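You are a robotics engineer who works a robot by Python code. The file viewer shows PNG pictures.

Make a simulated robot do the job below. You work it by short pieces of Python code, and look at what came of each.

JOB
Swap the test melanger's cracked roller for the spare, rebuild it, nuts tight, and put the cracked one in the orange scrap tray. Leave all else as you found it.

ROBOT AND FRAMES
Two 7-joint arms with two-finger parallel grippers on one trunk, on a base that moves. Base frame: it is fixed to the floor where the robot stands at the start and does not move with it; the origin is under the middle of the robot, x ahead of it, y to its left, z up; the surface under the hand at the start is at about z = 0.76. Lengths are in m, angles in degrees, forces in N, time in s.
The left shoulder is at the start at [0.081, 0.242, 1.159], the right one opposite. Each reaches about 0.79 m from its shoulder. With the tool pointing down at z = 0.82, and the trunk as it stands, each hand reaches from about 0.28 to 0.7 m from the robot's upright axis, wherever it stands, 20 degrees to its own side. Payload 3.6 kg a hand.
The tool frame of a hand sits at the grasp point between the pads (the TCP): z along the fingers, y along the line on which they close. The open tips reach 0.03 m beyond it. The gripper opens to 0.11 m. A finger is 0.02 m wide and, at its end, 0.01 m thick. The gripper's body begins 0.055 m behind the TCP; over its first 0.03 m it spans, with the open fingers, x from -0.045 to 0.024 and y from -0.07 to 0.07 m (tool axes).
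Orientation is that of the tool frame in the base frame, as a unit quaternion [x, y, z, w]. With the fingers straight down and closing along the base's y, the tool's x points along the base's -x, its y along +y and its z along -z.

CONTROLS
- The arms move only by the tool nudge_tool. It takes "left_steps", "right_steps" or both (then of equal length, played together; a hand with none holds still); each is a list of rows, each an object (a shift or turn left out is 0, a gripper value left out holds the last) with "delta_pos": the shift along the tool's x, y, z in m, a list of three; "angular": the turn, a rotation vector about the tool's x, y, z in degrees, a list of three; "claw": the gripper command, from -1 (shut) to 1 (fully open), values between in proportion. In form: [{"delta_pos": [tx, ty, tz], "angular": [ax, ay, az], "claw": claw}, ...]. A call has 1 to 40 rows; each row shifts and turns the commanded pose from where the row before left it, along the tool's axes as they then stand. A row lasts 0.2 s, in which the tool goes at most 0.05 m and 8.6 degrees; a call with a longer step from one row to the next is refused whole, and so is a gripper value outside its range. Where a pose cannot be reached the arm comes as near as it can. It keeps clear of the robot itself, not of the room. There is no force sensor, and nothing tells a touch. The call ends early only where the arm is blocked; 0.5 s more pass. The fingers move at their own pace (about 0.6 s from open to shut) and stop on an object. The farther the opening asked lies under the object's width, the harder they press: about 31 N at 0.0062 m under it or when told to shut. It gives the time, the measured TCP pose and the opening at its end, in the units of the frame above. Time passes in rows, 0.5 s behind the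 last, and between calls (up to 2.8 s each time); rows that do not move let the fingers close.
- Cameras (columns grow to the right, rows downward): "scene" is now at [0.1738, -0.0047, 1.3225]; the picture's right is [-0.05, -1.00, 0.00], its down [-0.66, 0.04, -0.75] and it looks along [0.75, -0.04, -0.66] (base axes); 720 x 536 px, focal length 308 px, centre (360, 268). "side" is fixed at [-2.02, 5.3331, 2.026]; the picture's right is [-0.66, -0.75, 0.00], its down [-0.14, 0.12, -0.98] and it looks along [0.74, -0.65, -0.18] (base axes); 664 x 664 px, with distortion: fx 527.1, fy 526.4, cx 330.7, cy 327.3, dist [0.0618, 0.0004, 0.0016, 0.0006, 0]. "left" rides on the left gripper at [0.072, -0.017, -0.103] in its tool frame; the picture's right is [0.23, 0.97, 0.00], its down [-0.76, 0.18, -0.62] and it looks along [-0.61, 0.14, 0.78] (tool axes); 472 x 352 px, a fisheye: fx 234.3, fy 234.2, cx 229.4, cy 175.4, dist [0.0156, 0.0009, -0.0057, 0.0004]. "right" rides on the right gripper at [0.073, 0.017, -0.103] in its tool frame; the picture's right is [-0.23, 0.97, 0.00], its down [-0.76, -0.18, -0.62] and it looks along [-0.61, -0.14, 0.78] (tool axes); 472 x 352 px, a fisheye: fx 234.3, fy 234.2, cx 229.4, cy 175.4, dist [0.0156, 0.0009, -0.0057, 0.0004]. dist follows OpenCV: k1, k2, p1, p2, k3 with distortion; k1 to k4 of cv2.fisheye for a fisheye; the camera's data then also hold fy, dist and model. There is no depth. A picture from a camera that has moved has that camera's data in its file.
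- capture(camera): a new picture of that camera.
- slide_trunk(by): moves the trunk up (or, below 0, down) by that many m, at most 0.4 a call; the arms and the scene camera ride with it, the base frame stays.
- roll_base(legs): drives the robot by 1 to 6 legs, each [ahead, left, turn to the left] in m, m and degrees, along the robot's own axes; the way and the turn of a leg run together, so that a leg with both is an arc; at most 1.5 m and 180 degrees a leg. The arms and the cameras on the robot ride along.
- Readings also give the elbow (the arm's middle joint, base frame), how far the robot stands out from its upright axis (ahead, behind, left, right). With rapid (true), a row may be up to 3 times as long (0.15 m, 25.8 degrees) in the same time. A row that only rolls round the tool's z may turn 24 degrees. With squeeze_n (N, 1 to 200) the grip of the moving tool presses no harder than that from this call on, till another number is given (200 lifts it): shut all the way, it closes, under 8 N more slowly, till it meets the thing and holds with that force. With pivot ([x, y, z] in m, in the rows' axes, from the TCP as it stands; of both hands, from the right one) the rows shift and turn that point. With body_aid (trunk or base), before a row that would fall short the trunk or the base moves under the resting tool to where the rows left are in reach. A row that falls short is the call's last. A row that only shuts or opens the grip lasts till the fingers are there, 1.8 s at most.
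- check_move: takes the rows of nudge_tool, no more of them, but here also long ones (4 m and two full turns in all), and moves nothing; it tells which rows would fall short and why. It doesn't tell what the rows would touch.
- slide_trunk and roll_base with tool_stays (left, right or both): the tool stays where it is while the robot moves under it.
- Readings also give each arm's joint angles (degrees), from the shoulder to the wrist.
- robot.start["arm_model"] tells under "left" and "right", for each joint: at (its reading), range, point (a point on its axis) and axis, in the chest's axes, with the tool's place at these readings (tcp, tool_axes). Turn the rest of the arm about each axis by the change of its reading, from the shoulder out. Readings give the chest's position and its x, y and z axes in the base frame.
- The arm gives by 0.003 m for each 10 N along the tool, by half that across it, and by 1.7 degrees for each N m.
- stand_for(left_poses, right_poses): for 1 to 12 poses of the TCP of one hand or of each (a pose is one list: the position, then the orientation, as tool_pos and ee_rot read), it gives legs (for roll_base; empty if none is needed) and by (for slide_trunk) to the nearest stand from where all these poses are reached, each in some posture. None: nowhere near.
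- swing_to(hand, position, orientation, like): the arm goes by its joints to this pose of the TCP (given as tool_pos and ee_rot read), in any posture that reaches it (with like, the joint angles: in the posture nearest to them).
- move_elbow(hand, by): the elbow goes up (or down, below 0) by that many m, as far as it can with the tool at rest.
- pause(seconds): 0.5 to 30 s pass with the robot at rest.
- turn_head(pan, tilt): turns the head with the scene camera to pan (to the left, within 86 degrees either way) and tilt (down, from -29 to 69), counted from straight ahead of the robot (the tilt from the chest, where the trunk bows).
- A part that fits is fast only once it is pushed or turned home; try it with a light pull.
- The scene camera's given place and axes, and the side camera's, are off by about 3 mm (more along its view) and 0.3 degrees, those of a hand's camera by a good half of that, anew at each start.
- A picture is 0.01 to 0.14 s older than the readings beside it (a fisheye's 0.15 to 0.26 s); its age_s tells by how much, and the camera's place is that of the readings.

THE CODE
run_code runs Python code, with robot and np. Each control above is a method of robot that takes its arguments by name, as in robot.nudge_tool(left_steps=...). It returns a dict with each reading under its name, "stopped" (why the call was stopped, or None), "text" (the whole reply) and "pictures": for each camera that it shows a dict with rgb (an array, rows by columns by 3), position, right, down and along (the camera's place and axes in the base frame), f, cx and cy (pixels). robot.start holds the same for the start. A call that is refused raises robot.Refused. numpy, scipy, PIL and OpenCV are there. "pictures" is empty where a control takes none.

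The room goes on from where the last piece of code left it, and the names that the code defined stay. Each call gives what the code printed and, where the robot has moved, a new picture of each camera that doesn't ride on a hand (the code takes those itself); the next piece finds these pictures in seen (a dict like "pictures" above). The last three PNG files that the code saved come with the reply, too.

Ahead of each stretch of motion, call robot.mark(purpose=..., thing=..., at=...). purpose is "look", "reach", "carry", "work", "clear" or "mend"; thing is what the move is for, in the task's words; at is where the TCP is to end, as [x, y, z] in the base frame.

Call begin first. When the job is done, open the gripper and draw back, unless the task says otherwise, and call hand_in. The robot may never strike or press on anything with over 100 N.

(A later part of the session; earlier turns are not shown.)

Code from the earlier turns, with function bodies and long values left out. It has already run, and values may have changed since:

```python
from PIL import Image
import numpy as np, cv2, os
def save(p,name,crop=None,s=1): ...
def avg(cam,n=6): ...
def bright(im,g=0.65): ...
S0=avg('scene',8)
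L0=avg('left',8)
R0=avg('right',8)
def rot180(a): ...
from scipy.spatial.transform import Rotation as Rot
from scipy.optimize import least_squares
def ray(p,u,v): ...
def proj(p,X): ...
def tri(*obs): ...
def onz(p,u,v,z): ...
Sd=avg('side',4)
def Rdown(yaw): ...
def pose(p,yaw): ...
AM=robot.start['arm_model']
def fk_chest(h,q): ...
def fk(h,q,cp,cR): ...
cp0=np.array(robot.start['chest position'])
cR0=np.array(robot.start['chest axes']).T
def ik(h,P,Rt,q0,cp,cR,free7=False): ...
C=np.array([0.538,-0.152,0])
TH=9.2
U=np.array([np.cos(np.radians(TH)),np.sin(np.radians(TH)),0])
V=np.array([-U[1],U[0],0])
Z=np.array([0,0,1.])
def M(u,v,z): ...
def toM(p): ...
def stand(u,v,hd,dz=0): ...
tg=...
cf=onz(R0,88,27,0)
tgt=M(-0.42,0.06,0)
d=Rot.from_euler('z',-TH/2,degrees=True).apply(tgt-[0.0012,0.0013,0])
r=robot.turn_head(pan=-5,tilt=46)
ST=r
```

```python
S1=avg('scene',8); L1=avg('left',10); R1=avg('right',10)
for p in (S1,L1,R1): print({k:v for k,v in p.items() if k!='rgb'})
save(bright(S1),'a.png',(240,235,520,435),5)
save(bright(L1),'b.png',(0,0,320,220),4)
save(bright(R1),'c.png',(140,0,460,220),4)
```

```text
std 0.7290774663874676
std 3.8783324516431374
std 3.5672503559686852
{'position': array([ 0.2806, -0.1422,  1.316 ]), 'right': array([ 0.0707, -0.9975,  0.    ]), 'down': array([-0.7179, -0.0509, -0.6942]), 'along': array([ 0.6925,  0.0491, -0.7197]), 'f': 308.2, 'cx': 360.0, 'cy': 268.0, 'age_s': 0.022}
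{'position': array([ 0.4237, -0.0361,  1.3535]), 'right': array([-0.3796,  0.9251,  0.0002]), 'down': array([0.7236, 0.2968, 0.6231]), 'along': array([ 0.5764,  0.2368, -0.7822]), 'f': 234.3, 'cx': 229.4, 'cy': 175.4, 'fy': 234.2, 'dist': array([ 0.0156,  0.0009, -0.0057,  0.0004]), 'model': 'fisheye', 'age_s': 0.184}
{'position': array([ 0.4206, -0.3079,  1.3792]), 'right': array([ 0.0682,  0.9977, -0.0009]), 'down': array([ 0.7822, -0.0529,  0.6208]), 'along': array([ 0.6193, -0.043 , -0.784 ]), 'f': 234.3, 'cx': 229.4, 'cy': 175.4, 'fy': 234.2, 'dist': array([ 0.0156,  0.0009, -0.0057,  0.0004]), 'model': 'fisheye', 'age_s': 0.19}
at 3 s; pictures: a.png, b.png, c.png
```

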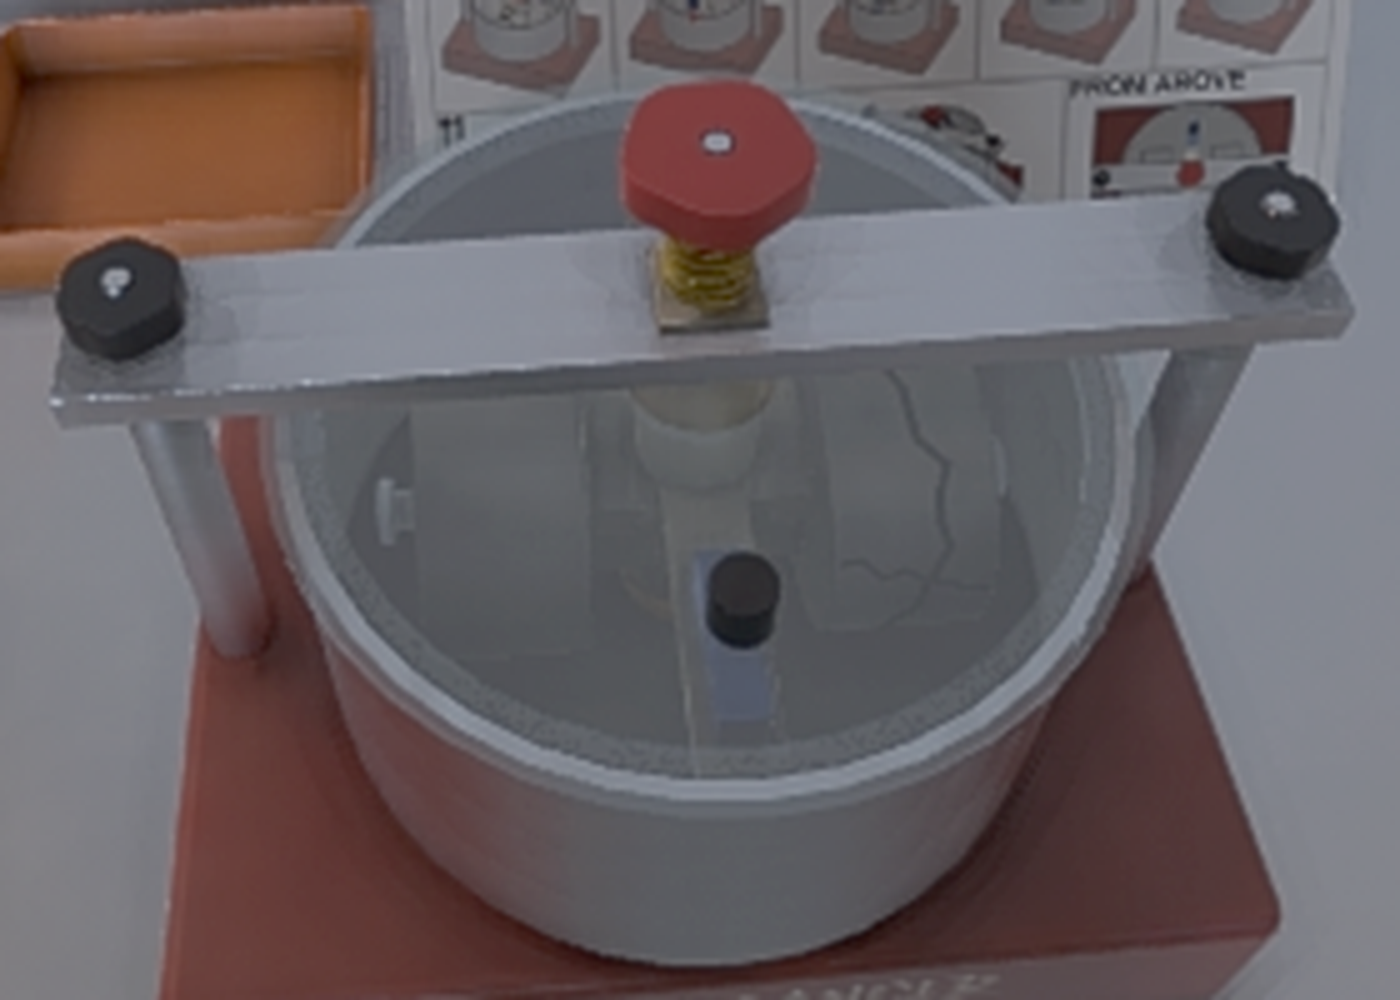

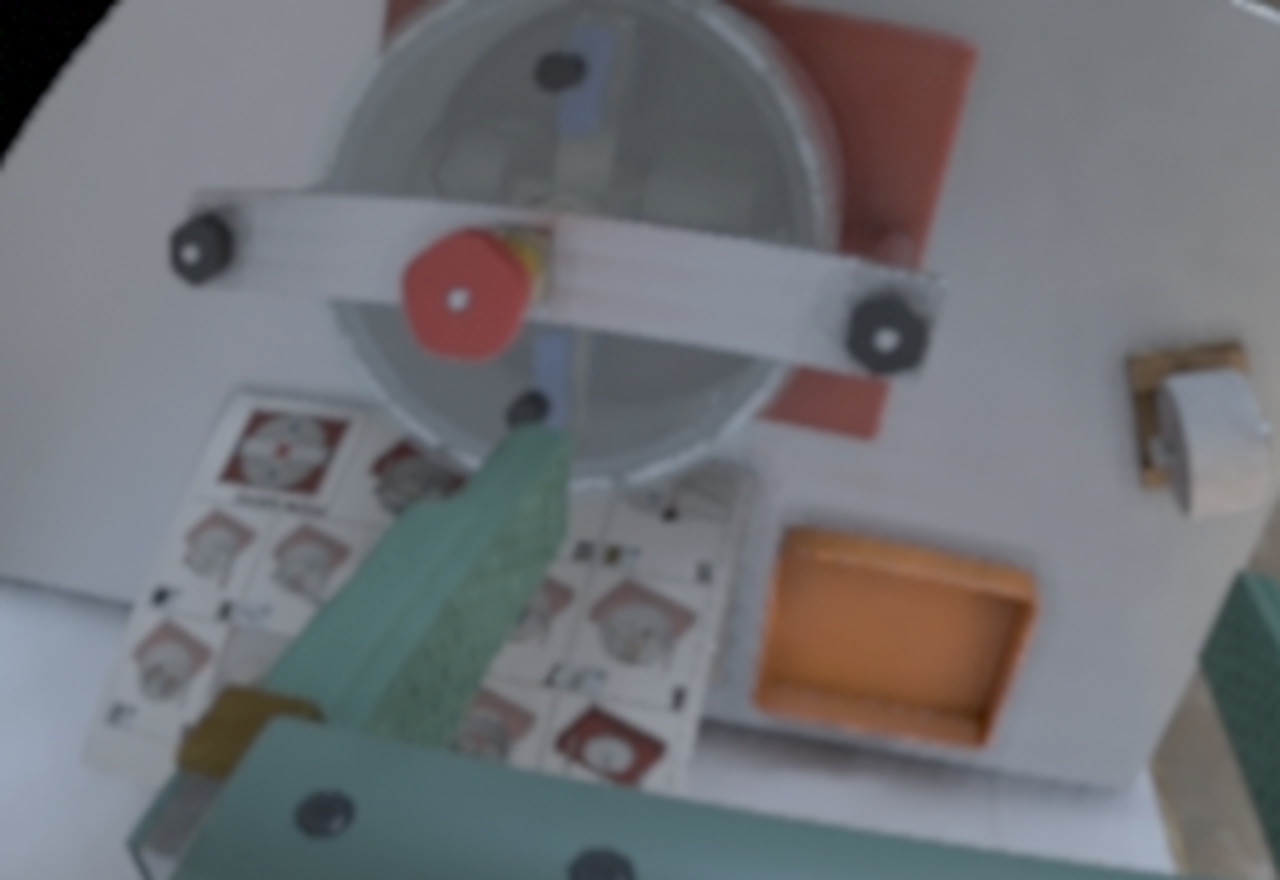

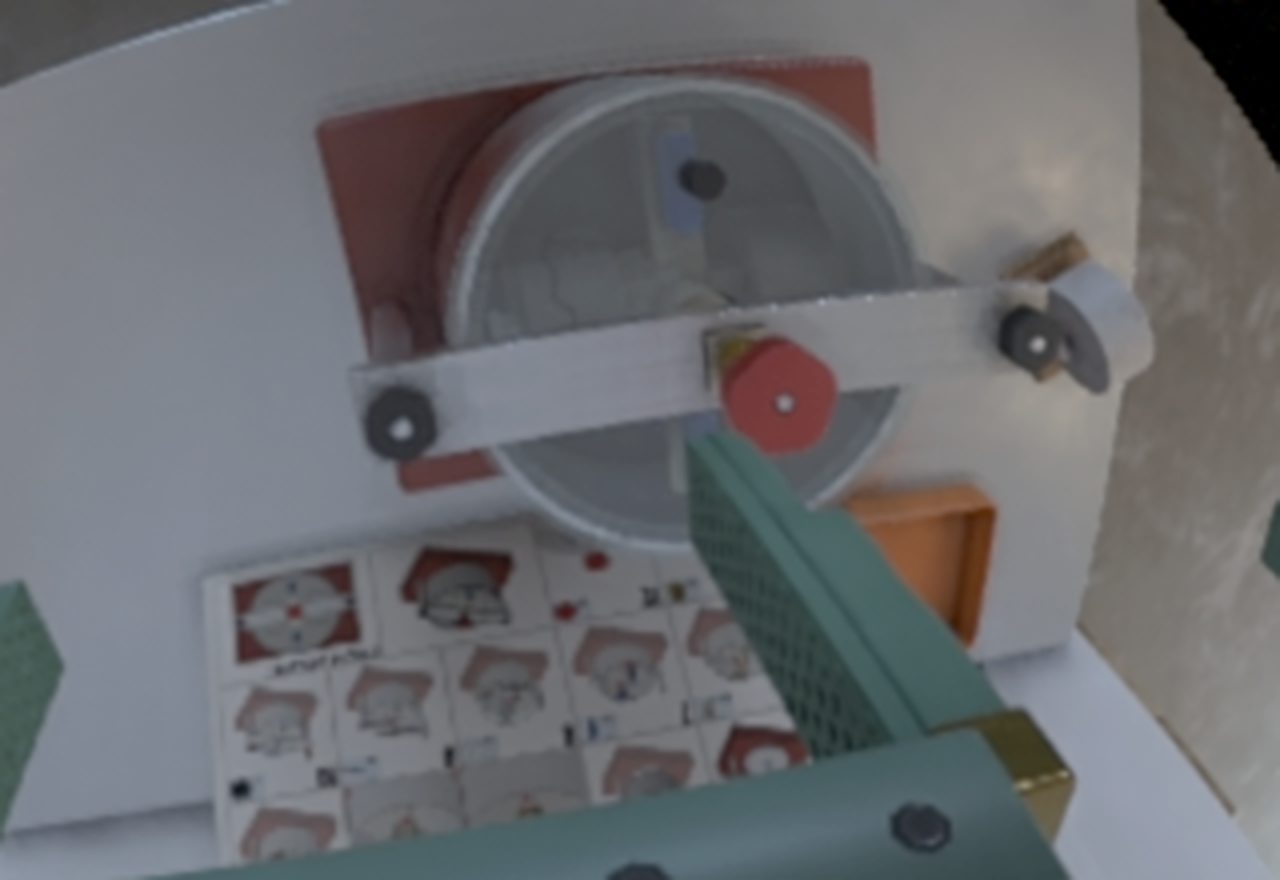

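```python
for p,n in ((S0,'scene'),(S1,'scene'),(L0,'left'),(L1,'left'),(R0,'right'),(R1,'right')): p['cam']=n
CAL={'scene':np.zeros(6),'left':np.zeros(6),'right':np.zeros(6)}
def cal(p,c=None):
    c=CAL[p['cam']] if c is None else c
    B=np.array([p['right'],p['down'],p['along']]).T
    u_,_,vt=np.linalg.svd(B); B=u_@vt
    B2=B@Rot.from_rotvec(c[3:]).as_matrix()
    q=dict(p); q['position']=np.array(p['position'])+B@c[:3]; q['right'],q['down'],q['along']=B2.T
    return q
OBS=[]
def ob(p,name,x,y,crop=(0,0),s=1): OBS.append((p,name,crop[0]+x/s,crop[1]+y/s))
for a in [(S0,'shaft',445.83,234.5),(R0,'shaft',284.83,170.33),(L0,'shaft',67.33,137.5),(S0,'studL',347.67,266.83),(L0,'studL',152.67,127.33),
 (S0,'studR',527.33,241.33),(R0,'studR',209.17,181.5),(L0,'studR',23.83,128.5),(S0,'pegN',457.5,305),(R0,'pegN',266.67,116.17),(L0,'pegN',79.67,81.67),
 (S0,'pegF',421.3,243.3),(S0,'tray1',190+487/6,230+325/6),(L0,'tray1',300-407/6,215-300/6),(S0,'brNL',330+50/6,215+432/6),(S0,'brNR',330+1264/6,215+252/6)]: ob(*a)
for n,x,y in [('shaft',716,142),('studL',116,278),('studR',1278,201),('pegN',745,582),('brNL',52,400),('brNR',1355,310)]: ob(S1,n,x,y,(240,235),5)
for n,x,y in [('shaft',457,299),('studL',886,339),('studR',190,253),('pegN',551,73),('pegF',522,413),('tray1',1034,598)]: ob(L1,n,x,y,(0,0),4)
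for n,x,y in [('shaft',785,402),('studL',1038,344),('studR',402,428),('pegN',709,180),('brNR',349,368)]: ob(R1,n,x,y,(140,0),4)
PT={}
def ba(verbose=True,extra=None):
    names=sorted({o[1] for o in OBS}); names=[n for n in names if sum(o[1]==n for o in OBS)>1]
    X0=[tri(*[(cal(p),u,v) for p,m,u,v in OBS if m==n])[0] for n in names]
    pics=list({id(o[0]):o[0] for o in OBS}.values()); pid={id(p):i for i,p in enumerate(pics)}
    cams=['scene','left','right']; sig={'scene':np.r_[.003,.003,.005,[.005]*3],'left':np.r_[.0015,.0015,.002,[.004]*3],'right':np.r_[.0015,.0015,.002,[.004]*3]}
    nP=len(names)*3
    def f(x,raw=False):
        P=x[:nP].reshape(-1,3); cc=x[nP:nP+18].reshape(3,6); pe=x[nP+18:].reshape(-1,6)
        cp=[cal(p,cc[cams.index(p['cam'])]+pe[i]) for i,p in enumerate(pics)]
        res=[proj(cp[pid[id(p)]],P[names.index(n)])-[u,v] for p,n,u,v in OBS if n in names]
        if raw: return np.array(res)
        out=[np.ravel(res)/0.4]+[cc[i]/sig[c] for i,c in enumerate(cams)]+[(pe/np.r_[[.0004]*3,[.001]*3]).ravel()]
        if extra: out.append(extra(dict(zip(names,P)),dict(zip(cams,cc))))
        return np.concatenate(out)
    s=least_squares(f,np.r_[np.ravel(X0),np.ravel([CAL[c] for c in cams]),np.zeros(6*len(pics))],x_scale=1e-3,loss='soft_l1',f_scale=2)
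    P=s.x[:nP].reshape(-1,3); sd=np.sqrt(np.diag(np.linalg.inv(s.jac.T@s.jac)))
    for i,c in enumerate(cams): CAL[c]=s.x[nP+6*i:nP+6*i+6]
    PT.update(dict(zip(names,P)))
    if verbose:
        for i,n in enumerate(names): print(n,P[i],toM(P[i]),(sd[3*i:3*i+3]*1000).round(1))
        for c in cams: print(c,(CAL[c][:3]*1000).round(1),np.degrees(CAL[c][3:]).round(2))
        rr=f(s.x,True); print('rms',np.sqrt((rr**2).mean()),'max',np.abs(rr).max())
ba()
```

```text
brNL [0.4963 0.0061 1.0002] [-0.0159  0.1627  1.0002] [2.  1.6 2.4]
brNR [ 0.5425 -0.3206  1.005 ] [-0.0225 -0.1672  1.005 ] [1.8 1.7 2.5]
pegF [ 0.6107 -0.142   0.9886] [ 0.0734 -0.0018  0.9886] [2.3 1.7 2.9]
pegN [ 0.4675 -0.1664  0.9832] [-0.0719 -0.0029  0.9832] [1.5 1.5 2.1]
shaft [ 0.5413 -0.1545  1.0565] [ 0.0028 -0.003   1.0565] [1.5 1.4 1.9]
studL [ 0.519  -0.0081  1.0199] [0.0042 0.1451 1.0199] [1.5 1.4 2. ]
studR [ 0.5631 -0.3009  1.0222] [ 0.001  -0.151   1.0222] [1.7 1.7 2.3]
tray1 [0.7188 0.1764 0.7972] [0.231  0.2952 0.7972] [4.3 2.5 5.6]
scene [ 1.7 -0.7  2.3] [-0.01  0.19  0.06]
left [ 0.8  0.6 -1. ] [-0.09  0.06  0.03]
right [-0.5 -0.3  1.3] [ 0.03 -0.1  -0.03]
rms 0.20193399748591875 max 0.495712298383836
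at 3 s; pictures: none, as the robot has not moved
```

```python
from PIL import ImageDraw
def ortho(p,cen,half,n=400,g=0.6,grid=0.01,ex=None,ey=None,stretch=False):
    # picture of the plane through cen; up = U (ahead), right = -V
    ex=-V if ex is None else ex; ey=U if ey is None else ey
    q=cal(p); t=(np.arange(n)+.5)/n*2*half-half
    X=np.asarray(cen)+t[None,:,None]*ex-t[:,None,None]*ey
    uv=proj(q,X.reshape(-1,3)).reshape(n,n,2).astype(np.float32)-0.5
    a=cv2.remap(bright(p,g),uv[...,0],uv[...,1],cv2.INTER_CUBIC)
    if stretch:
        lo,hi=np.percentile(a,[1,99]); a=np.clip((a-lo)/(hi-lo)*255,0,255).astype(np.uint8)
    im=Image.fromarray(a); d=ImageDraw.Draw(im)
    if grid:
        k=int(half/grid)
        for i in range(-k,k+1):
            for j in range(-k,k+1):
                x=n/2+i*grid/half*n/2; y=n/2+j*grid/half*n/2; w=5 if i==j==0 else 1.5
                d.line([x-w,y,x+w,y],fill=(0,255,0)); d.line([x,y-w,x,y+w],fill=(0,255,0))
    return np.array(im)
def tile(rows,name):
    Image.fromarray(np.vstack([np.hstack(r) for r in rows])).save(name)
tile([[ortho(p,PT[n]-dz*Z,0.04,360) for p in (S1,L1,R1)] for n,dz in (('shaft',0.001),('studL',0.003),('studR',0.003))],'a.png')
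tile([[ortho(p,PT[n]-0.02*Z,0.04,400,ey=Z) for p in (S0,S1)] for n in ('shaft','studL','studR')],'b.png')
```

```text
at 3 s; pictures: a.png, b.png
```

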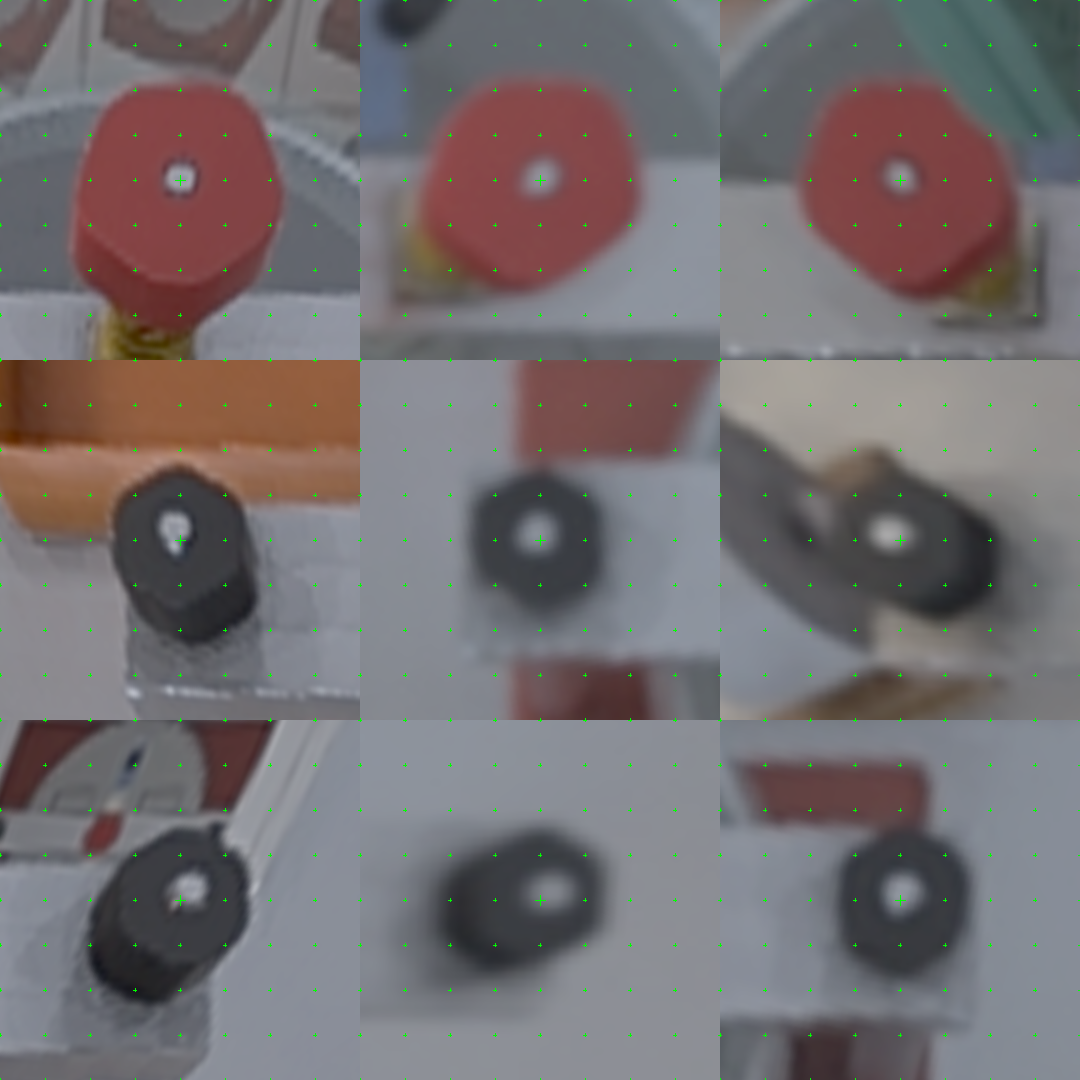

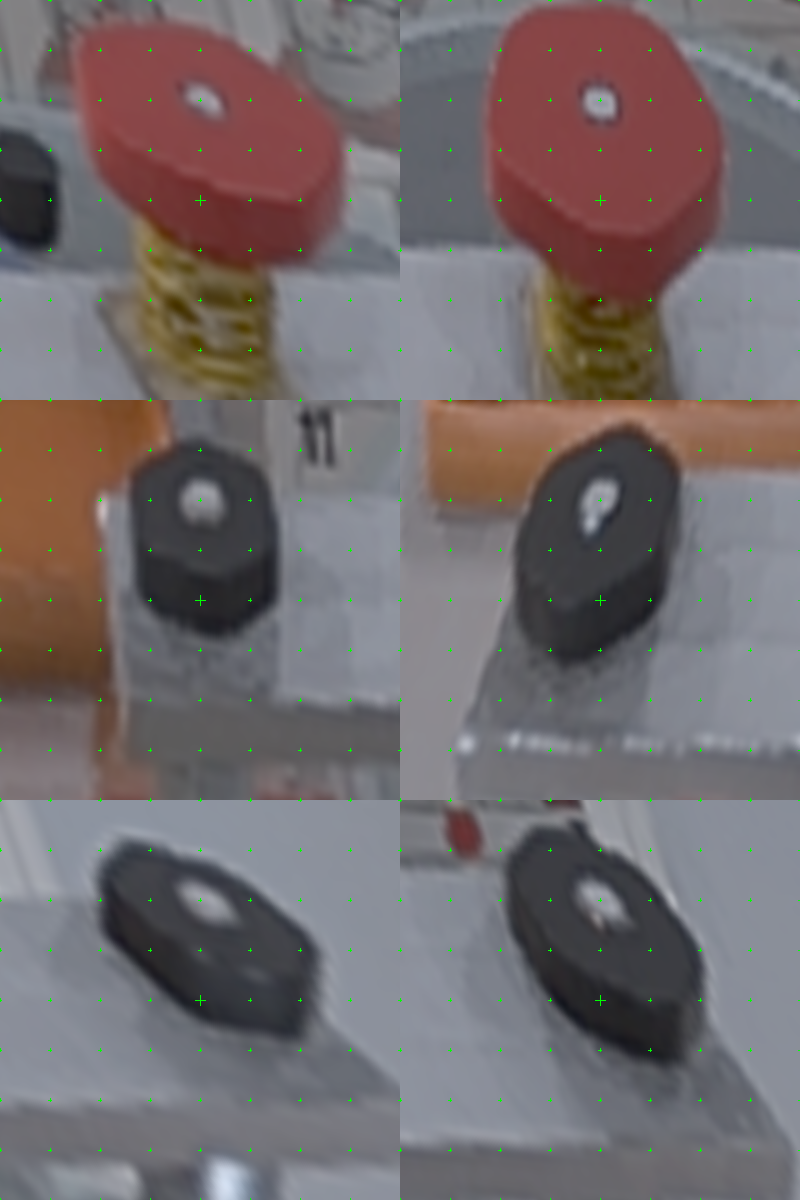

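```python
# pose vector in the machine's frame: [u,v,z,yaw,tiltU,tiltV,gap]; tiltU>0: fingers lean ahead, tiltV>0: fingers lean left
def Rof(w):
    return Rot.from_rotvec(np.radians(-w[4]*V+w[5]*U))*Rdown(TH+w[3])
def wof(pos,quat,yaw_near,gap):
    Rm=Rot.from_quat(quat)
    def f(x): return (Rof([0,0,0,*x]).inv()*Rm).as_rotvec()
    z=Rm.as_matrix()[:,1]; y0=np.degrees(np.arctan2(-z@U,z@V)); y0+=360*np.round((yaw_near-y0)/360)
    s=least_squares(f,[y0,0,0]); return np.r_[toM(pos),s.x,gap]
CMD={h:wof(ST[h+'_tool_pos'],ST[h+'_ee_rot'],0,0.11) for h in('left','right')}
print(CMD)
def meas(h,r=None):
    r=r or ST; return wof(r[h+'_tool_pos'],r[h+'_ee_rot'],CMD[h][3],r[h+'_finger_gap'])
def W(h,base=None,**k):
    w=(CMD[h] if base is None else np.array(base,float)).copy()
    for i,n in enumerate(['u','v','z','yaw','tu','tv','gap']):
        if n in k: w[i]=k[n]
        if 'd'+n in k: w[i]+=k['d'+n]
    return w
def cost(d,vmax,wmax): return np.maximum(np.linalg.norm(d[...,:3],axis=-1)/vmax,np.linalg.norm(d[...,3:6],axis=-1)/wmax)
def dense(w0,wps,blend=0.03):
    P=[np.array(w0,float)]+[np.array(w,float) for w in wps]; out=[P[0]]
    def line(a,b): out.extend(a+(b-a)*t for t in np.linspace(0,1,41)[1:])
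    for i in range(1,len(P)-1):
        la=np.linalg.norm((P[i]-P[i-1])[:3]); lb=np.linalg.norm((P[i+1]-P[i])[:3])
        a=P[i]+(P[i-1]-P[i])*min(.45,blend/max(la,1e-6)); b=P[i]+(P[i+1]-P[i])*min(.45,blend/max(lb,1e-6))
        line(out[-1],a); out.extend((1-t)**2*a+2*t*(1-t)*P[i]+t*t*b for t in np.linspace(0,1,21)[1:])
    line(out[-1],P[-1]); return np.array(out)
def sample(D,vmax,wmax,n=None,ease=True):
    s=np.r_[0,np.cumsum(cost(np.diff(D,axis=0),vmax,wmax)+1e-7)]
    def prof(n):
        w=np.ones(n)
        if ease and n>=4: w[0]=.5; w[-1]=.35; w[-2]=.75
        return w
    if n is None:
        n=1
        while prof(n).sum()<s[-1]-1e-3: n+=1
    t=np.r_[0,np.cumsum(prof(n))]; t=t/t[-1]*s[-1]
    return np.array([np.interp(t,s,D[:,k]) for k in range(7)]).T
def rows_of(S):
    rows=[]
    for a,b in zip(S[:-1],S[1:]):
        Ra,Rb=Rof(a),Rof(b)
        ang=np.degrees((Ra.inv()*Rb).as_rotvec()); ang[np.abs(ang)<1e-6]=0
        dp=Ra.inv().apply(M(*b[:3])-M(*a[:3])); dp[np.abs(dp)<1e-8]=0
        rows.append({'delta_pos':dp.tolist(),'angular':ang.tolist(),'claw':float(np.clip(b[6]/0.055-1,-1,1))})
    return rows
def plan(left=None,right=None,vmax=0.04,wmax=8.4,blend=0.03,ease=True):
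    D={h:dense(CMD[h],w if isinstance(w,list) else [w],blend) for h,w in(('left',left),('right',right)) if w is not None}
    n=max(len(sample(d,vmax,wmax,ease=ease))-1 for d in D.values())
    return {h:sample(d,vmax,wmax,n,ease) for h,d in D.items()}
def report(hs=('left','right')):
    for h in hs:
        m=meas(h); e=m-CMD[h]
        print(h,'cmd',CMD[h].round(4),'| err mm',(e[:3]*1000).round(1),'deg',e[3:6].round(2),'gap',m[6],'| q',ST[h+'_joint angles'])
def play(S,**kw):
    global ST
    n=len(next(iter(S.values())))-1
    for i in range(0,n,40):
        r=robot.nudge_tool(**{h+'_steps':rows_of(s[i:i+41]) for h,s in S.items()},**kw); ST=r
        for h,s in S.items(): CMD[h]=s[i:i+41][-1].copy()
        if r['stopped']: print('STOPPED',r['stopped'],r['text']); report(S.keys()); raise RuntimeError('stopped')
    extra=[l for l in r['text'].split('\n') if not any(l.startswith(k) for k in('clock','left_','right_','trunk travel','robot x','stands out','chest ','head pan'))]
    print('t',r['clock'],'rows',n,extra); report(S.keys()); return r
def go(left=None,right=None,vmax=0.04,wmax=8.4,blend=0.03,ease=True,**kw): return play(plan(left,right,vmax,wmax,blend,ease),**kw)
def chk(left=None,right=None,**k):
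    S=plan(left,right,**k); r=robot.check_move(**{h+'_steps':rows_of(s[:41]) for h,s in S.items()}); print(len(next(iter(S.values())))-1,r['text']); return r
def mark(purpose,thing,w): robot.mark(purpose=purpose,thing=thing,at=[float(x) for x in M(*w[:3])])
def chest(): return np.array(ST['chest position']),np.array(ST['chest axes']).T
def ikpath(h,S):
    q=np.array(ST[h+'_joint angles'],float); cp,cR=chest(); out=[]
    for w in S: q,e=ik(h,M(*w[:3]),Rof(w),q,cp,cR); out.append(np.r_[q,e])
    return np.array(out)
sh=toM(PT['shaft'])
print(ikpath('right',plan(right=W('right',u=sh[0],v=sh[1],z=1.075,yaw=-180))['right'])[-1].round(0))
chk(right=W('right',u=sh[0],v=sh[1],z=1.13,yaw=-306,gap=0.07),left=W('left',u=-0.02,v=0.27,z=1.16))
```

```text
{'left': array([-0.0204,  0.1508,  1.2504,  0.0894,  0.    ,  0.    ,  0.11  ]), 'right': array([-0.0684, -0.1518,  1.2751, -0.0247, -0.1142,  0.0092,  0.11  ])}
[ 100.   22.  -70.  107. -138.  140.   33.    0.]
38 every row is in reach
at 3 s; pictures: scene, side
```

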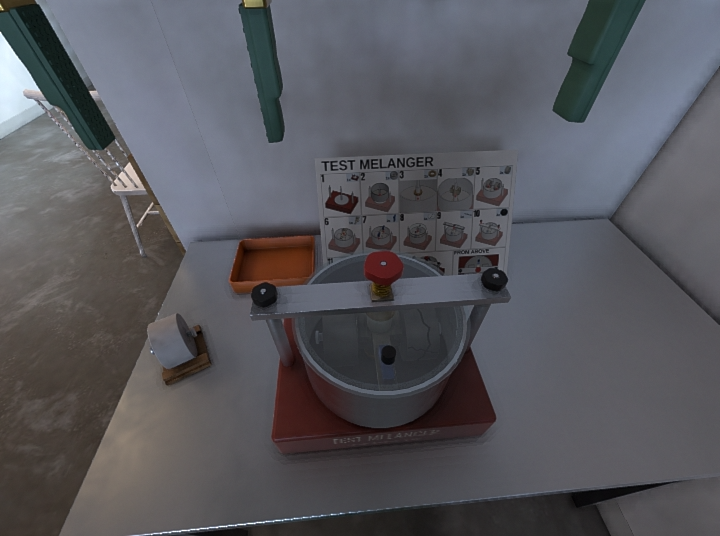

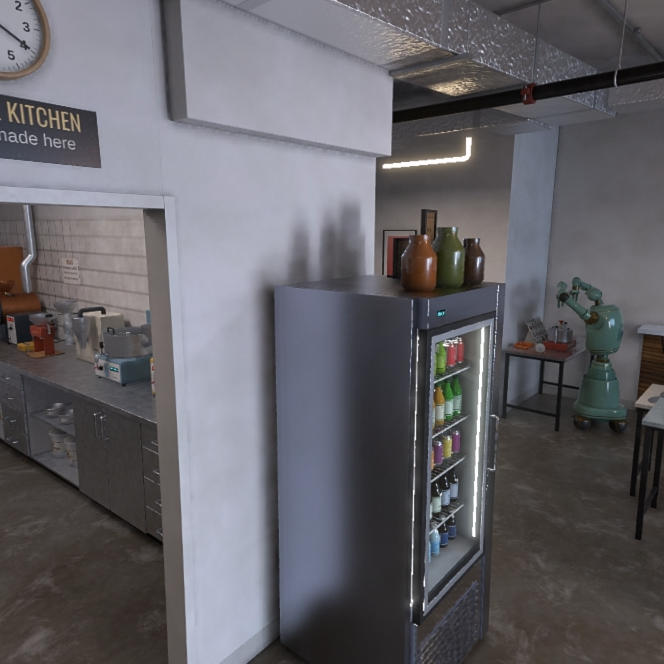

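```python
def shot(cam,n=6):
    ps=[robot.capture(camera=cam)['pictures'][cam] for _ in range(n+1)][1:]
    p=dict(ps[-1]); p['rgb']=np.mean([q['rgb'].astype(float) for q in ps],0).round().astype(np.uint8); p['cam']=cam
    p['w']={h:meas(h) for h in('left','right')}; p['cmd']={h:CMD[h].copy() for h in CMD}
    return p
for h in CMD: CMD[h][3:6]=0
mark('reach','red knob of the melanger',[sh[0],sh[1],1.074])
go(right=W('right',u=sh[0],v=sh[1],z=1.14,yaw=-150,gap=0.085),left=W('left',u=-0.02,v=0.27,z=1.17))
R2=shot('right'); L2=shot('left'); S2=shot('scene')
save(bright(R2),'a.png',None,2.5); save(bright(L2),'b.png',None,2.5)
print({n:proj(cal(R2),PT[n]).round(1) for n in PT})
```

```text
t 8.2 rows 20 ["left joints allow a turn about the tool's z of: [10.0, -350.0]", "right joints allow a turn about the tool's z of: [180.0, -180.0]"]
left cmd [-0.02  0.27  1.17  0.    0.    0.    0.11] | err mm [-1.8 -1.7  1.3] deg [0.09 0.   0.  ] gap 0.1098 | q [137.5, 48.8, -96.5, 113.2, -102.1, 124.9, -157.7]
right cmd [   0.0028   -0.003     1.14   -150.        0.        0.        0.085 ] | err mm [-0.5 -0.6  0.7] deg [ 0.17 -0.23 -0.04] gap 0.0852 | q [112.5, 21.2, -73.1, 101.5, -126.0, 138.7, 1.5]
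{'brNL': array([85.7, 70.6]), 'brNR': array([345.4, 147.3]), 'pegF': array([248.7,  20.9]), 'pegN': array([212.1, 135.4]), 'shaft': array([229.3, 103.9]), 'studL': array([91.1, 59.7]), 'studR': array([350.6, 135.3]), 'tray1': array([108.8, -79.5])}
at 8 s; pictures: scene, side, a.png, b.png
```

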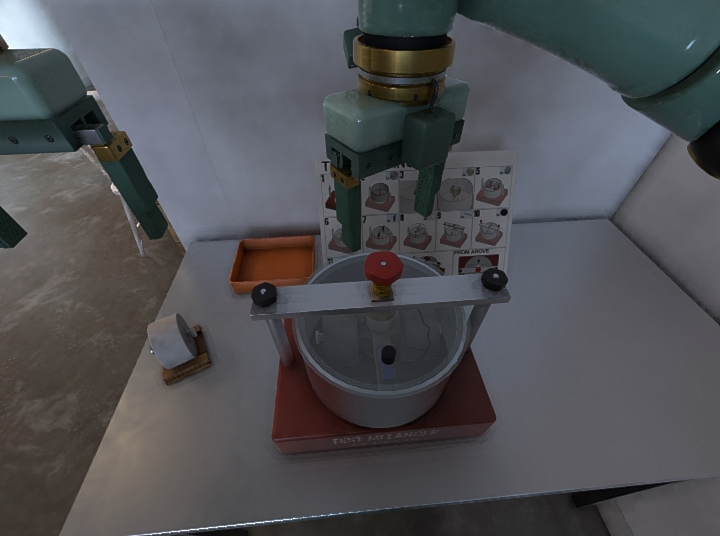

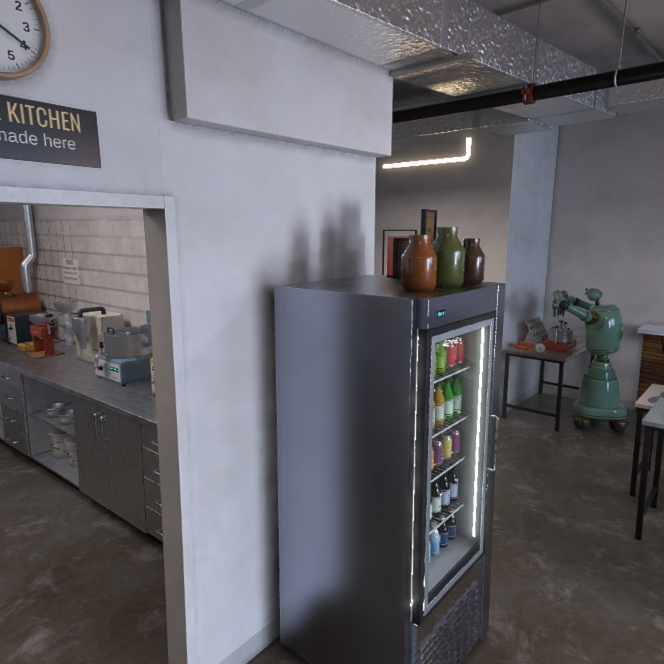

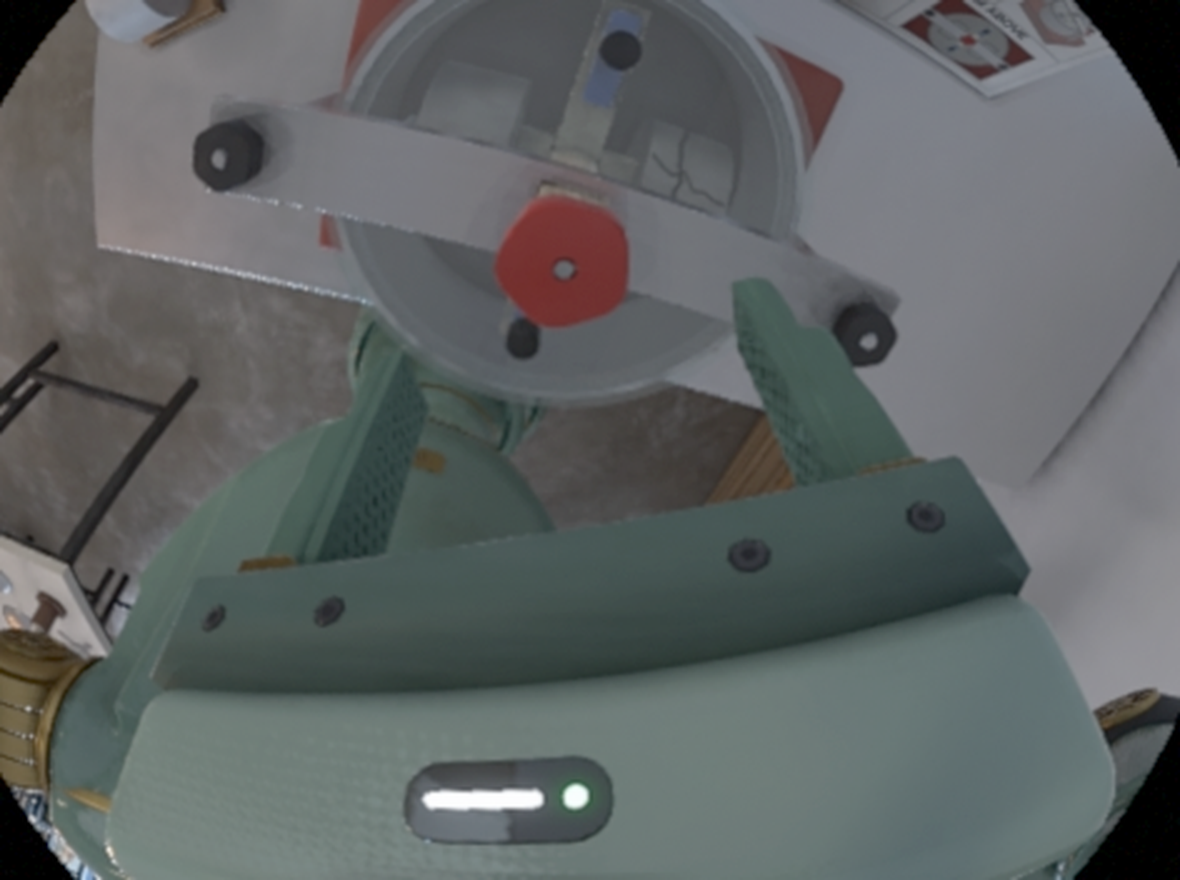

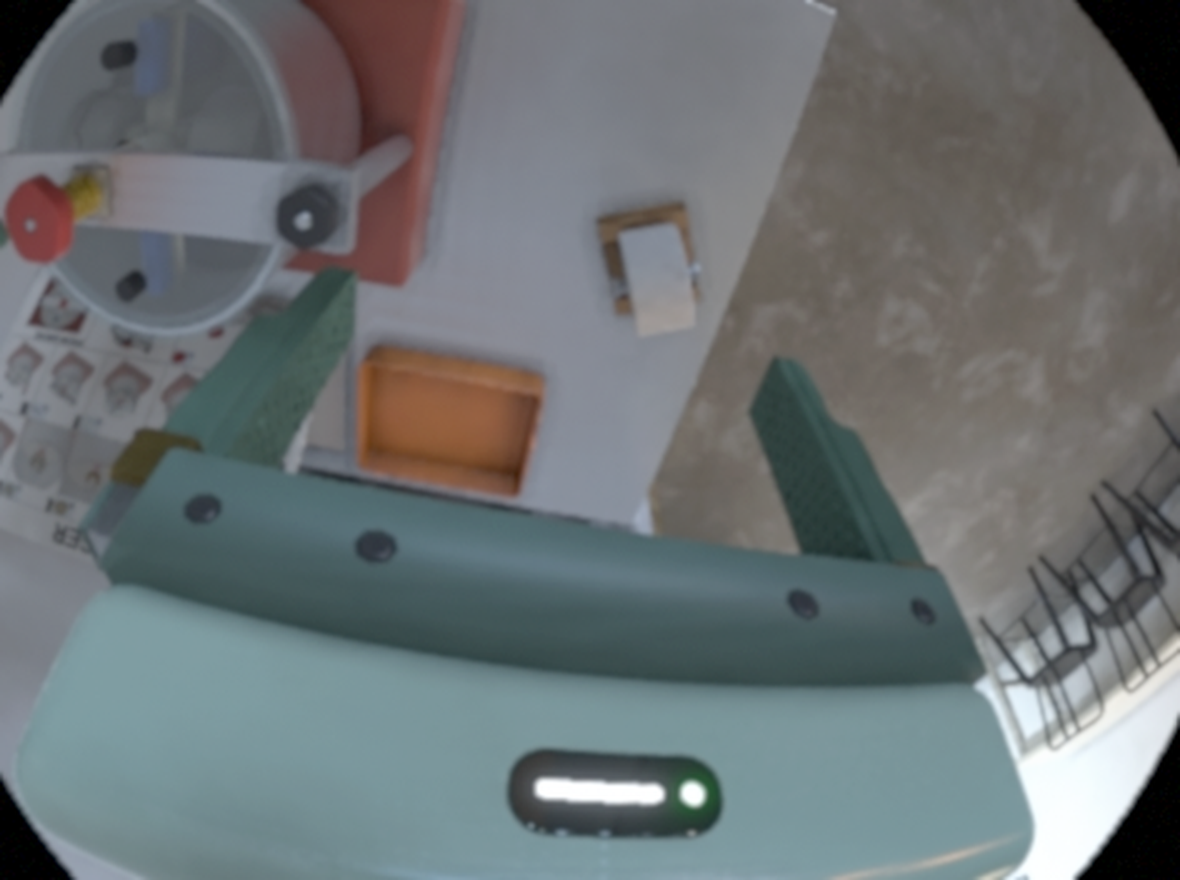

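```python
def blob(p,u,v,r=4,dark=False):
    a=p['rgb'].astype(float); g=a[...,1:].mean(-1)
    if dark: g=-g
    for _ in range(4):
        yy,xx=np.mgrid[0:g.shape[0],0:g.shape[1]]; m=(xx+.5-u)**2+(yy+.5-v)**2<=r*r
        lo=np.percentile(g[m],25); hi=g[m].max(); w=np.clip((g-(lo+.3*(hi-lo)))/(0.3*(hi-lo)),0,1)*m
        u=((xx+.5)*w).sum()/w.sum(); v=((yy+.5)*w).sum()/w.sum()
    return u,v
def obb(p,n,x,y,s=2.5,r=5,dark=False):
    u,v=blob(p,x/s,y/s,r,dark); print(n,round(u,2),round(v,2),'given',x/s,y/s); OBS.append((p,n,u,v))
obb(R2,'shaft',564,269,r=6); obb(R2,'studL',219,159); obb(R2,'studR',869,340)
ob(R2,'pegN',523,343,s=2.5); ob(R2,'pegF',620,51,s=2.5)
obb(L2,'shaft',30,225); obb(L2,'studL',303,219); ob(L2,'tray1',544,380,s=2.5)
ob(L2,'pegN',111,57,s=2.5); ob(L2,'pegF',125,290,s=2.5)
ba()
print(R2['position'], ST['right_tool_pos'], ST['chest position'], ST['robot x, y, heading'], S2['position'],S1['position'])
tile([[ortho(p,PT[n]-dz*Z,0.04,400) for n,dz in (('shaft',0.001),('studL',0.003),('studR',0.003))] for p in (R2,S2)],'a.png')
```

```text
shaft 225.63 107.89 given 225.6 107.6
studL 87.54 63.75 given 87.6 63.6
studR 347.63 136.77 given 347.6 136.0
shaft 12.16 90.18 given 12.0 90.0
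studL 121.42 88.3 given 121.2 87.6
brNL [0.4948 0.0074 1.002 ] [-0.0172  0.1642  1.002 ] [1.6 1.  2.3]
brNR [ 0.5409 -0.3187  1.0059] [-0.0238 -0.165   1.0059] [1.  0.8 2.1]
pegF [ 0.6128 -0.1419  0.986 ] [ 0.0755 -0.002   0.986 ] [0.7 0.6 2. ]
pegN [ 0.4662 -0.1647  0.9845] [-0.0729 -0.001   0.9845] [0.6 0.5 1.8]
shaft [ 0.5394 -0.1532  1.0583] [ 0.0012 -0.0014  1.0583] [0.5 0.5 1.6]
studL [ 0.5171 -0.007   1.0224] [0.0025 0.1464 1.0224] [0.7 0.7 1.7]
studR [ 0.5616 -0.2991  1.023 ] [-0.0002 -0.149   1.023 ] [0.6 0.6 1.8]
tray1 [0.7163 0.1779 0.7983] [0.2287 0.2972 0.7983] [4.  2.  5.4]
scene [ 1.  -2.1  1.1] [-0.2   0.11  0.15]
left [ 1.5 -0.2 -2.2] [-0.26  0.1   0.12]
right [-0.1 -1.8  0.2] [-0.03  0.06  0.12]
rms 0.6384167253255978 max 5.416918657619078
[ 0.6079 -0.1229  1.2448] [0.5409, -0.1552, 1.1407] [0.1719, -0.1518, 1.1624] [0.1109, -0.1634, 9.2] [ 0.2806 -0.1422  1.3162] [ 0.2806 -0.1422  1.316 ]
at 8 s; pictures: a.png
```

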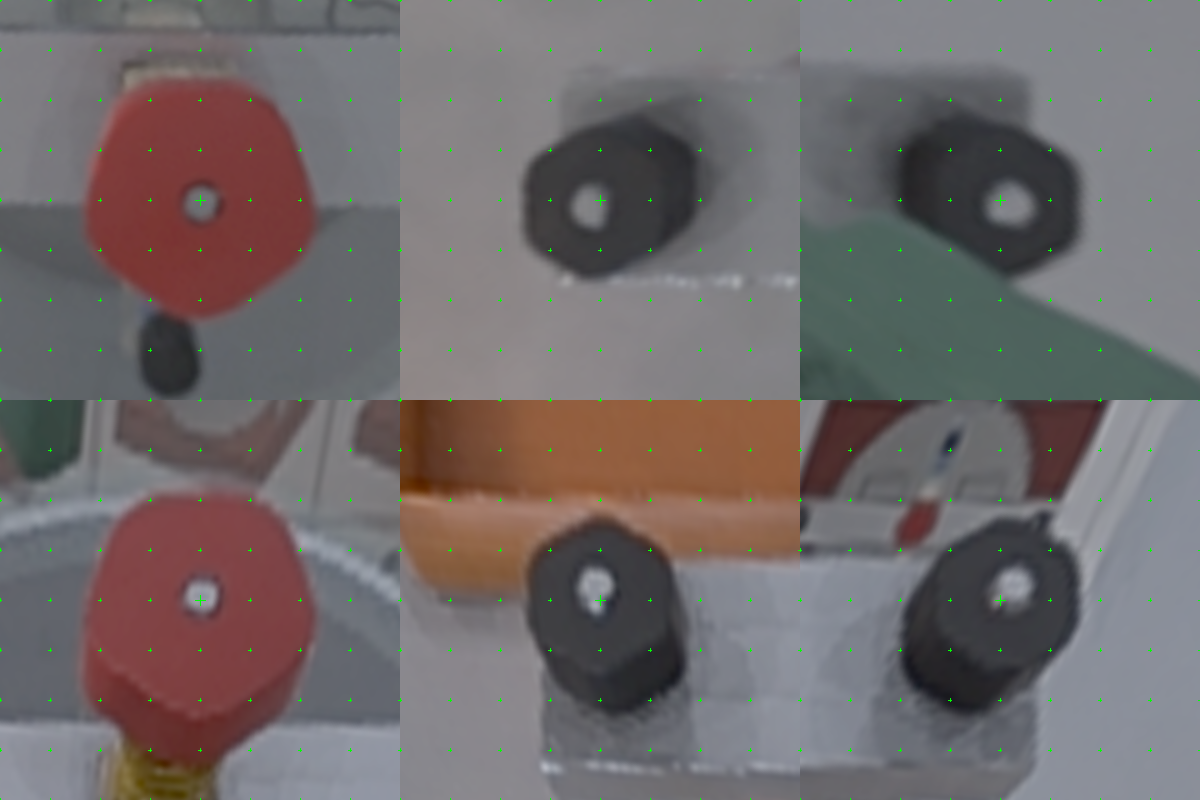

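```python
def resid(th=0.9):
    for i,(p,n,u,v) in enumerate(OBS):
        if n in PT:
            e=proj(cal(p),PT[n])-[u,v]
            if np.abs(e).max()>th: print(i,p['cam'],n,e.round(1))
resid()
def overlay(p,polys,crop,s,name=None,g=0.6,col=(255,255,0)):
    im=Image.fromarray(bright(p,g)).crop(crop); im=im.resize((int(im.width*s),int(im.height*s)),Image.BICUBIC); d=ImageDraw.Draw(im)
    for P in polys:
        uv=(proj(cal(p),np.atleast_2d(P))-crop[:2])*s
        if len(uv)==1: x,y=uv[0]; d.line([x-5,y,x+5,y],fill=col); d.line([x,y-5,x,y+5],fill=col)
        else: d.line([tuple(x) for x in uv],fill=col)
    if name: im.save(name)
    return np.array(im)
def tips(p,h):
    w=p['w'][h]; Rm=Rof(w); o=M(*w[:3]); g=w[6]/2; out=[]
    for s in(1,-1):
        out.append(o+Rm.apply([[.01,s*g,0],[.01,s*g,.03],[.01,s*(g+.01),.03],[-.01,s*(g+.01),.03],[-.01,s*g,.03],[-.01,s*g,0]]))
        out.append(o+Rm.apply([[.01,s*g,.03],[-.01,s*g,.03]]))
    return out
overlay(R2,tips(R2,'right'),(120,95,360,220),5.5,'a.png')
overlay(L2,tips(L2,'left'),(100,95,360,220),5,'b.png')
overlay(S2,tips(S2,'right')+tips(S2,'left'),(320,160,460,270),8,'c.png')
```

```text
13 left tray1 [ 0.2 -1.2]
40 left tray1 [-1.   5.6]
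at 8 s; pictures: a.png, b.png, c.png
```

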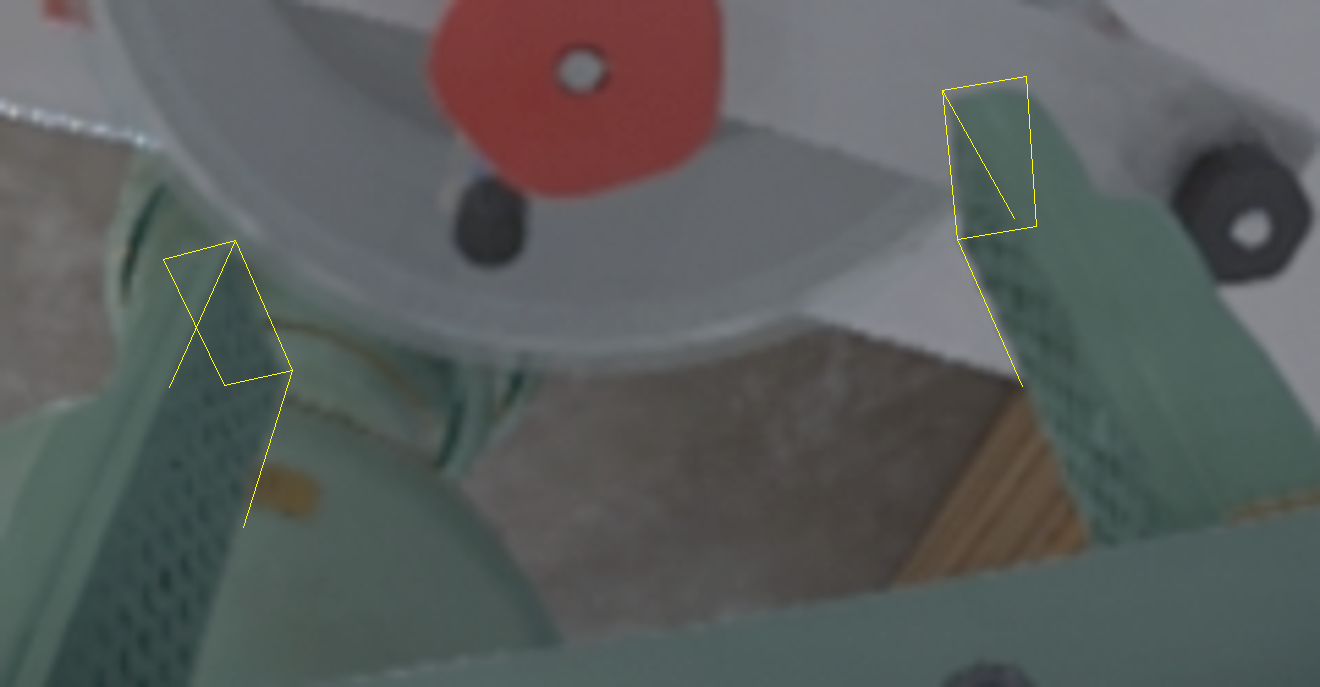

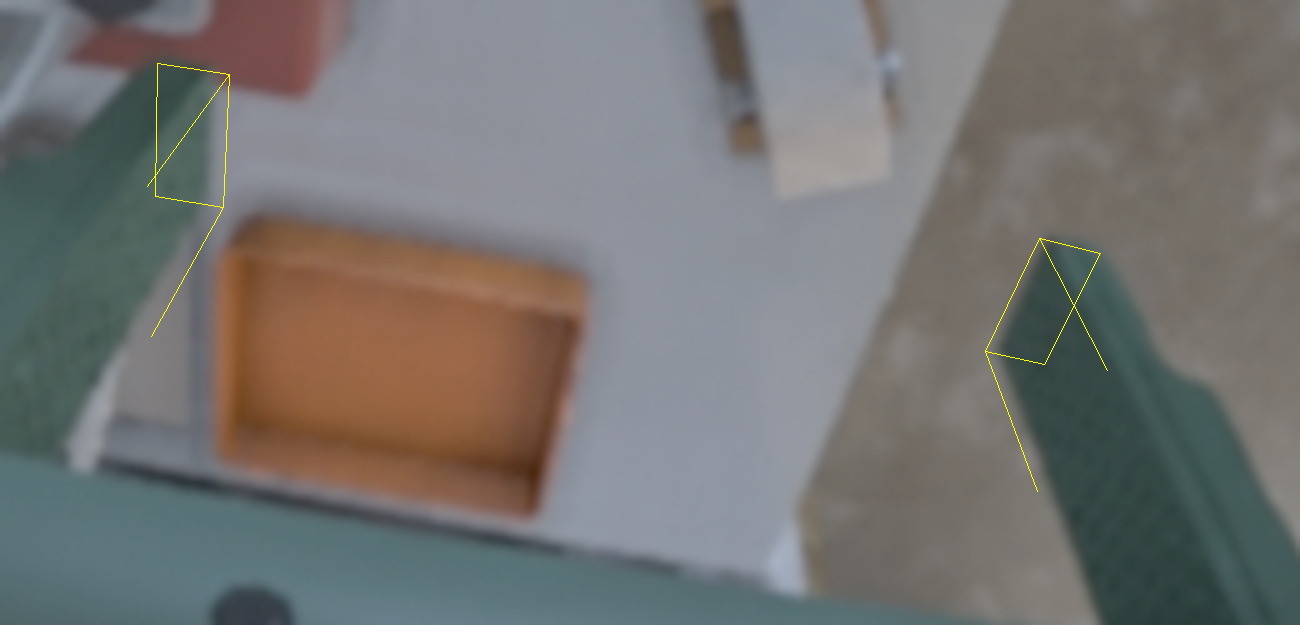

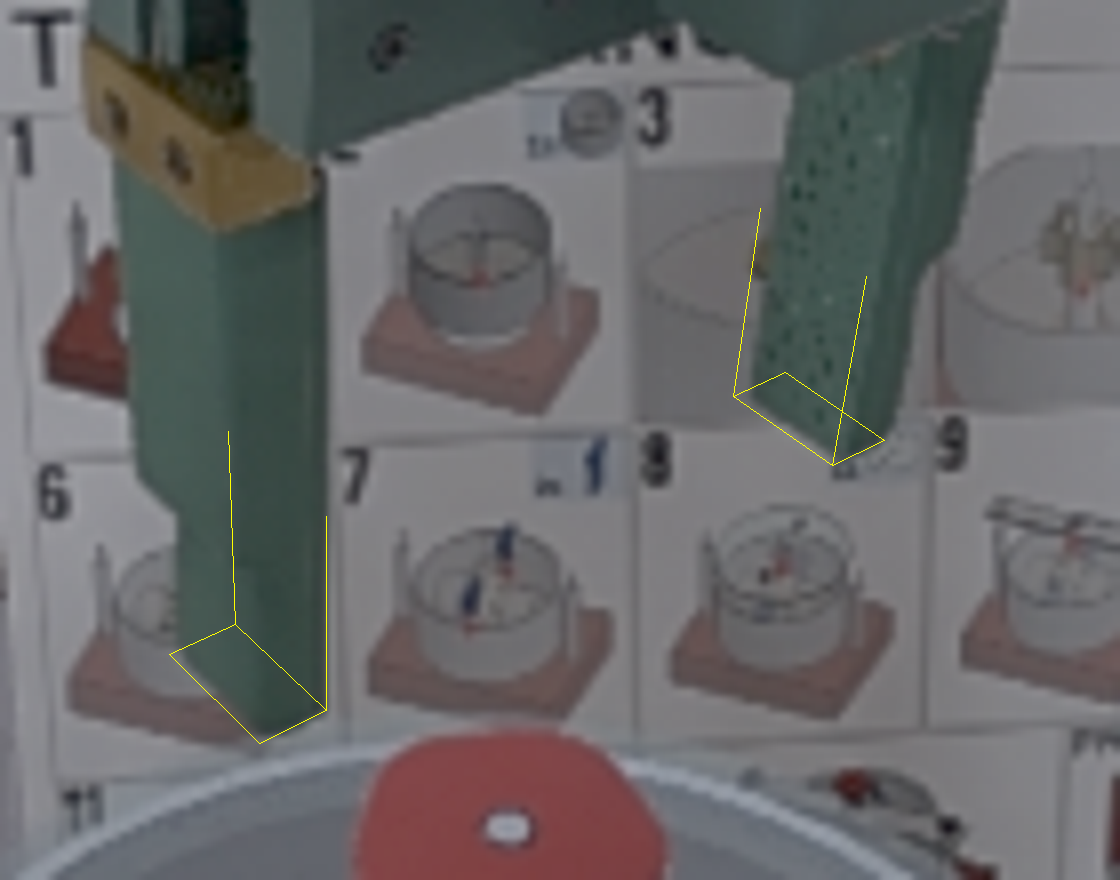

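```python
OBS[:]=[o for o in OBS if not(o[0] is L2 and o[1]=='tray1')]
ba(False); sh=toM(PT['shaft']); print(sh)
go(right=W('right',u=sh[0],v=sh[1],z=1.075,yaw=-306,gap=0.065))
R3=shot('right'); S3=shot('scene'); L3=shot('left')
overlay(R3,tips(R3,'right')+[PT[n] for n in PT],(0,0,472,260),2.8,'a.png')
overlay(S3,tips(S3,'right')+[PT[n] for n in PT],(320,200,460,330),8,'b.png')
```

```text
[ 0.0012 -0.0014  1.0582]
t 12.9 rows 20 ["right joints allow a turn about the tool's z of: [30.0, -340.0]"]
right cmd [   0.0012   -0.0014    1.075  -306.        0.        0.        0.065 ] | err mm [-1.5  0.9  0.6] deg [-0.11 -0.19  0.17] gap 0.0659 | q [98.1, 20.6, -68.0, 107.7, -141.5, 143.8, 157.0]
at 13 s; pictures: scene, side, a.png, b.png
```

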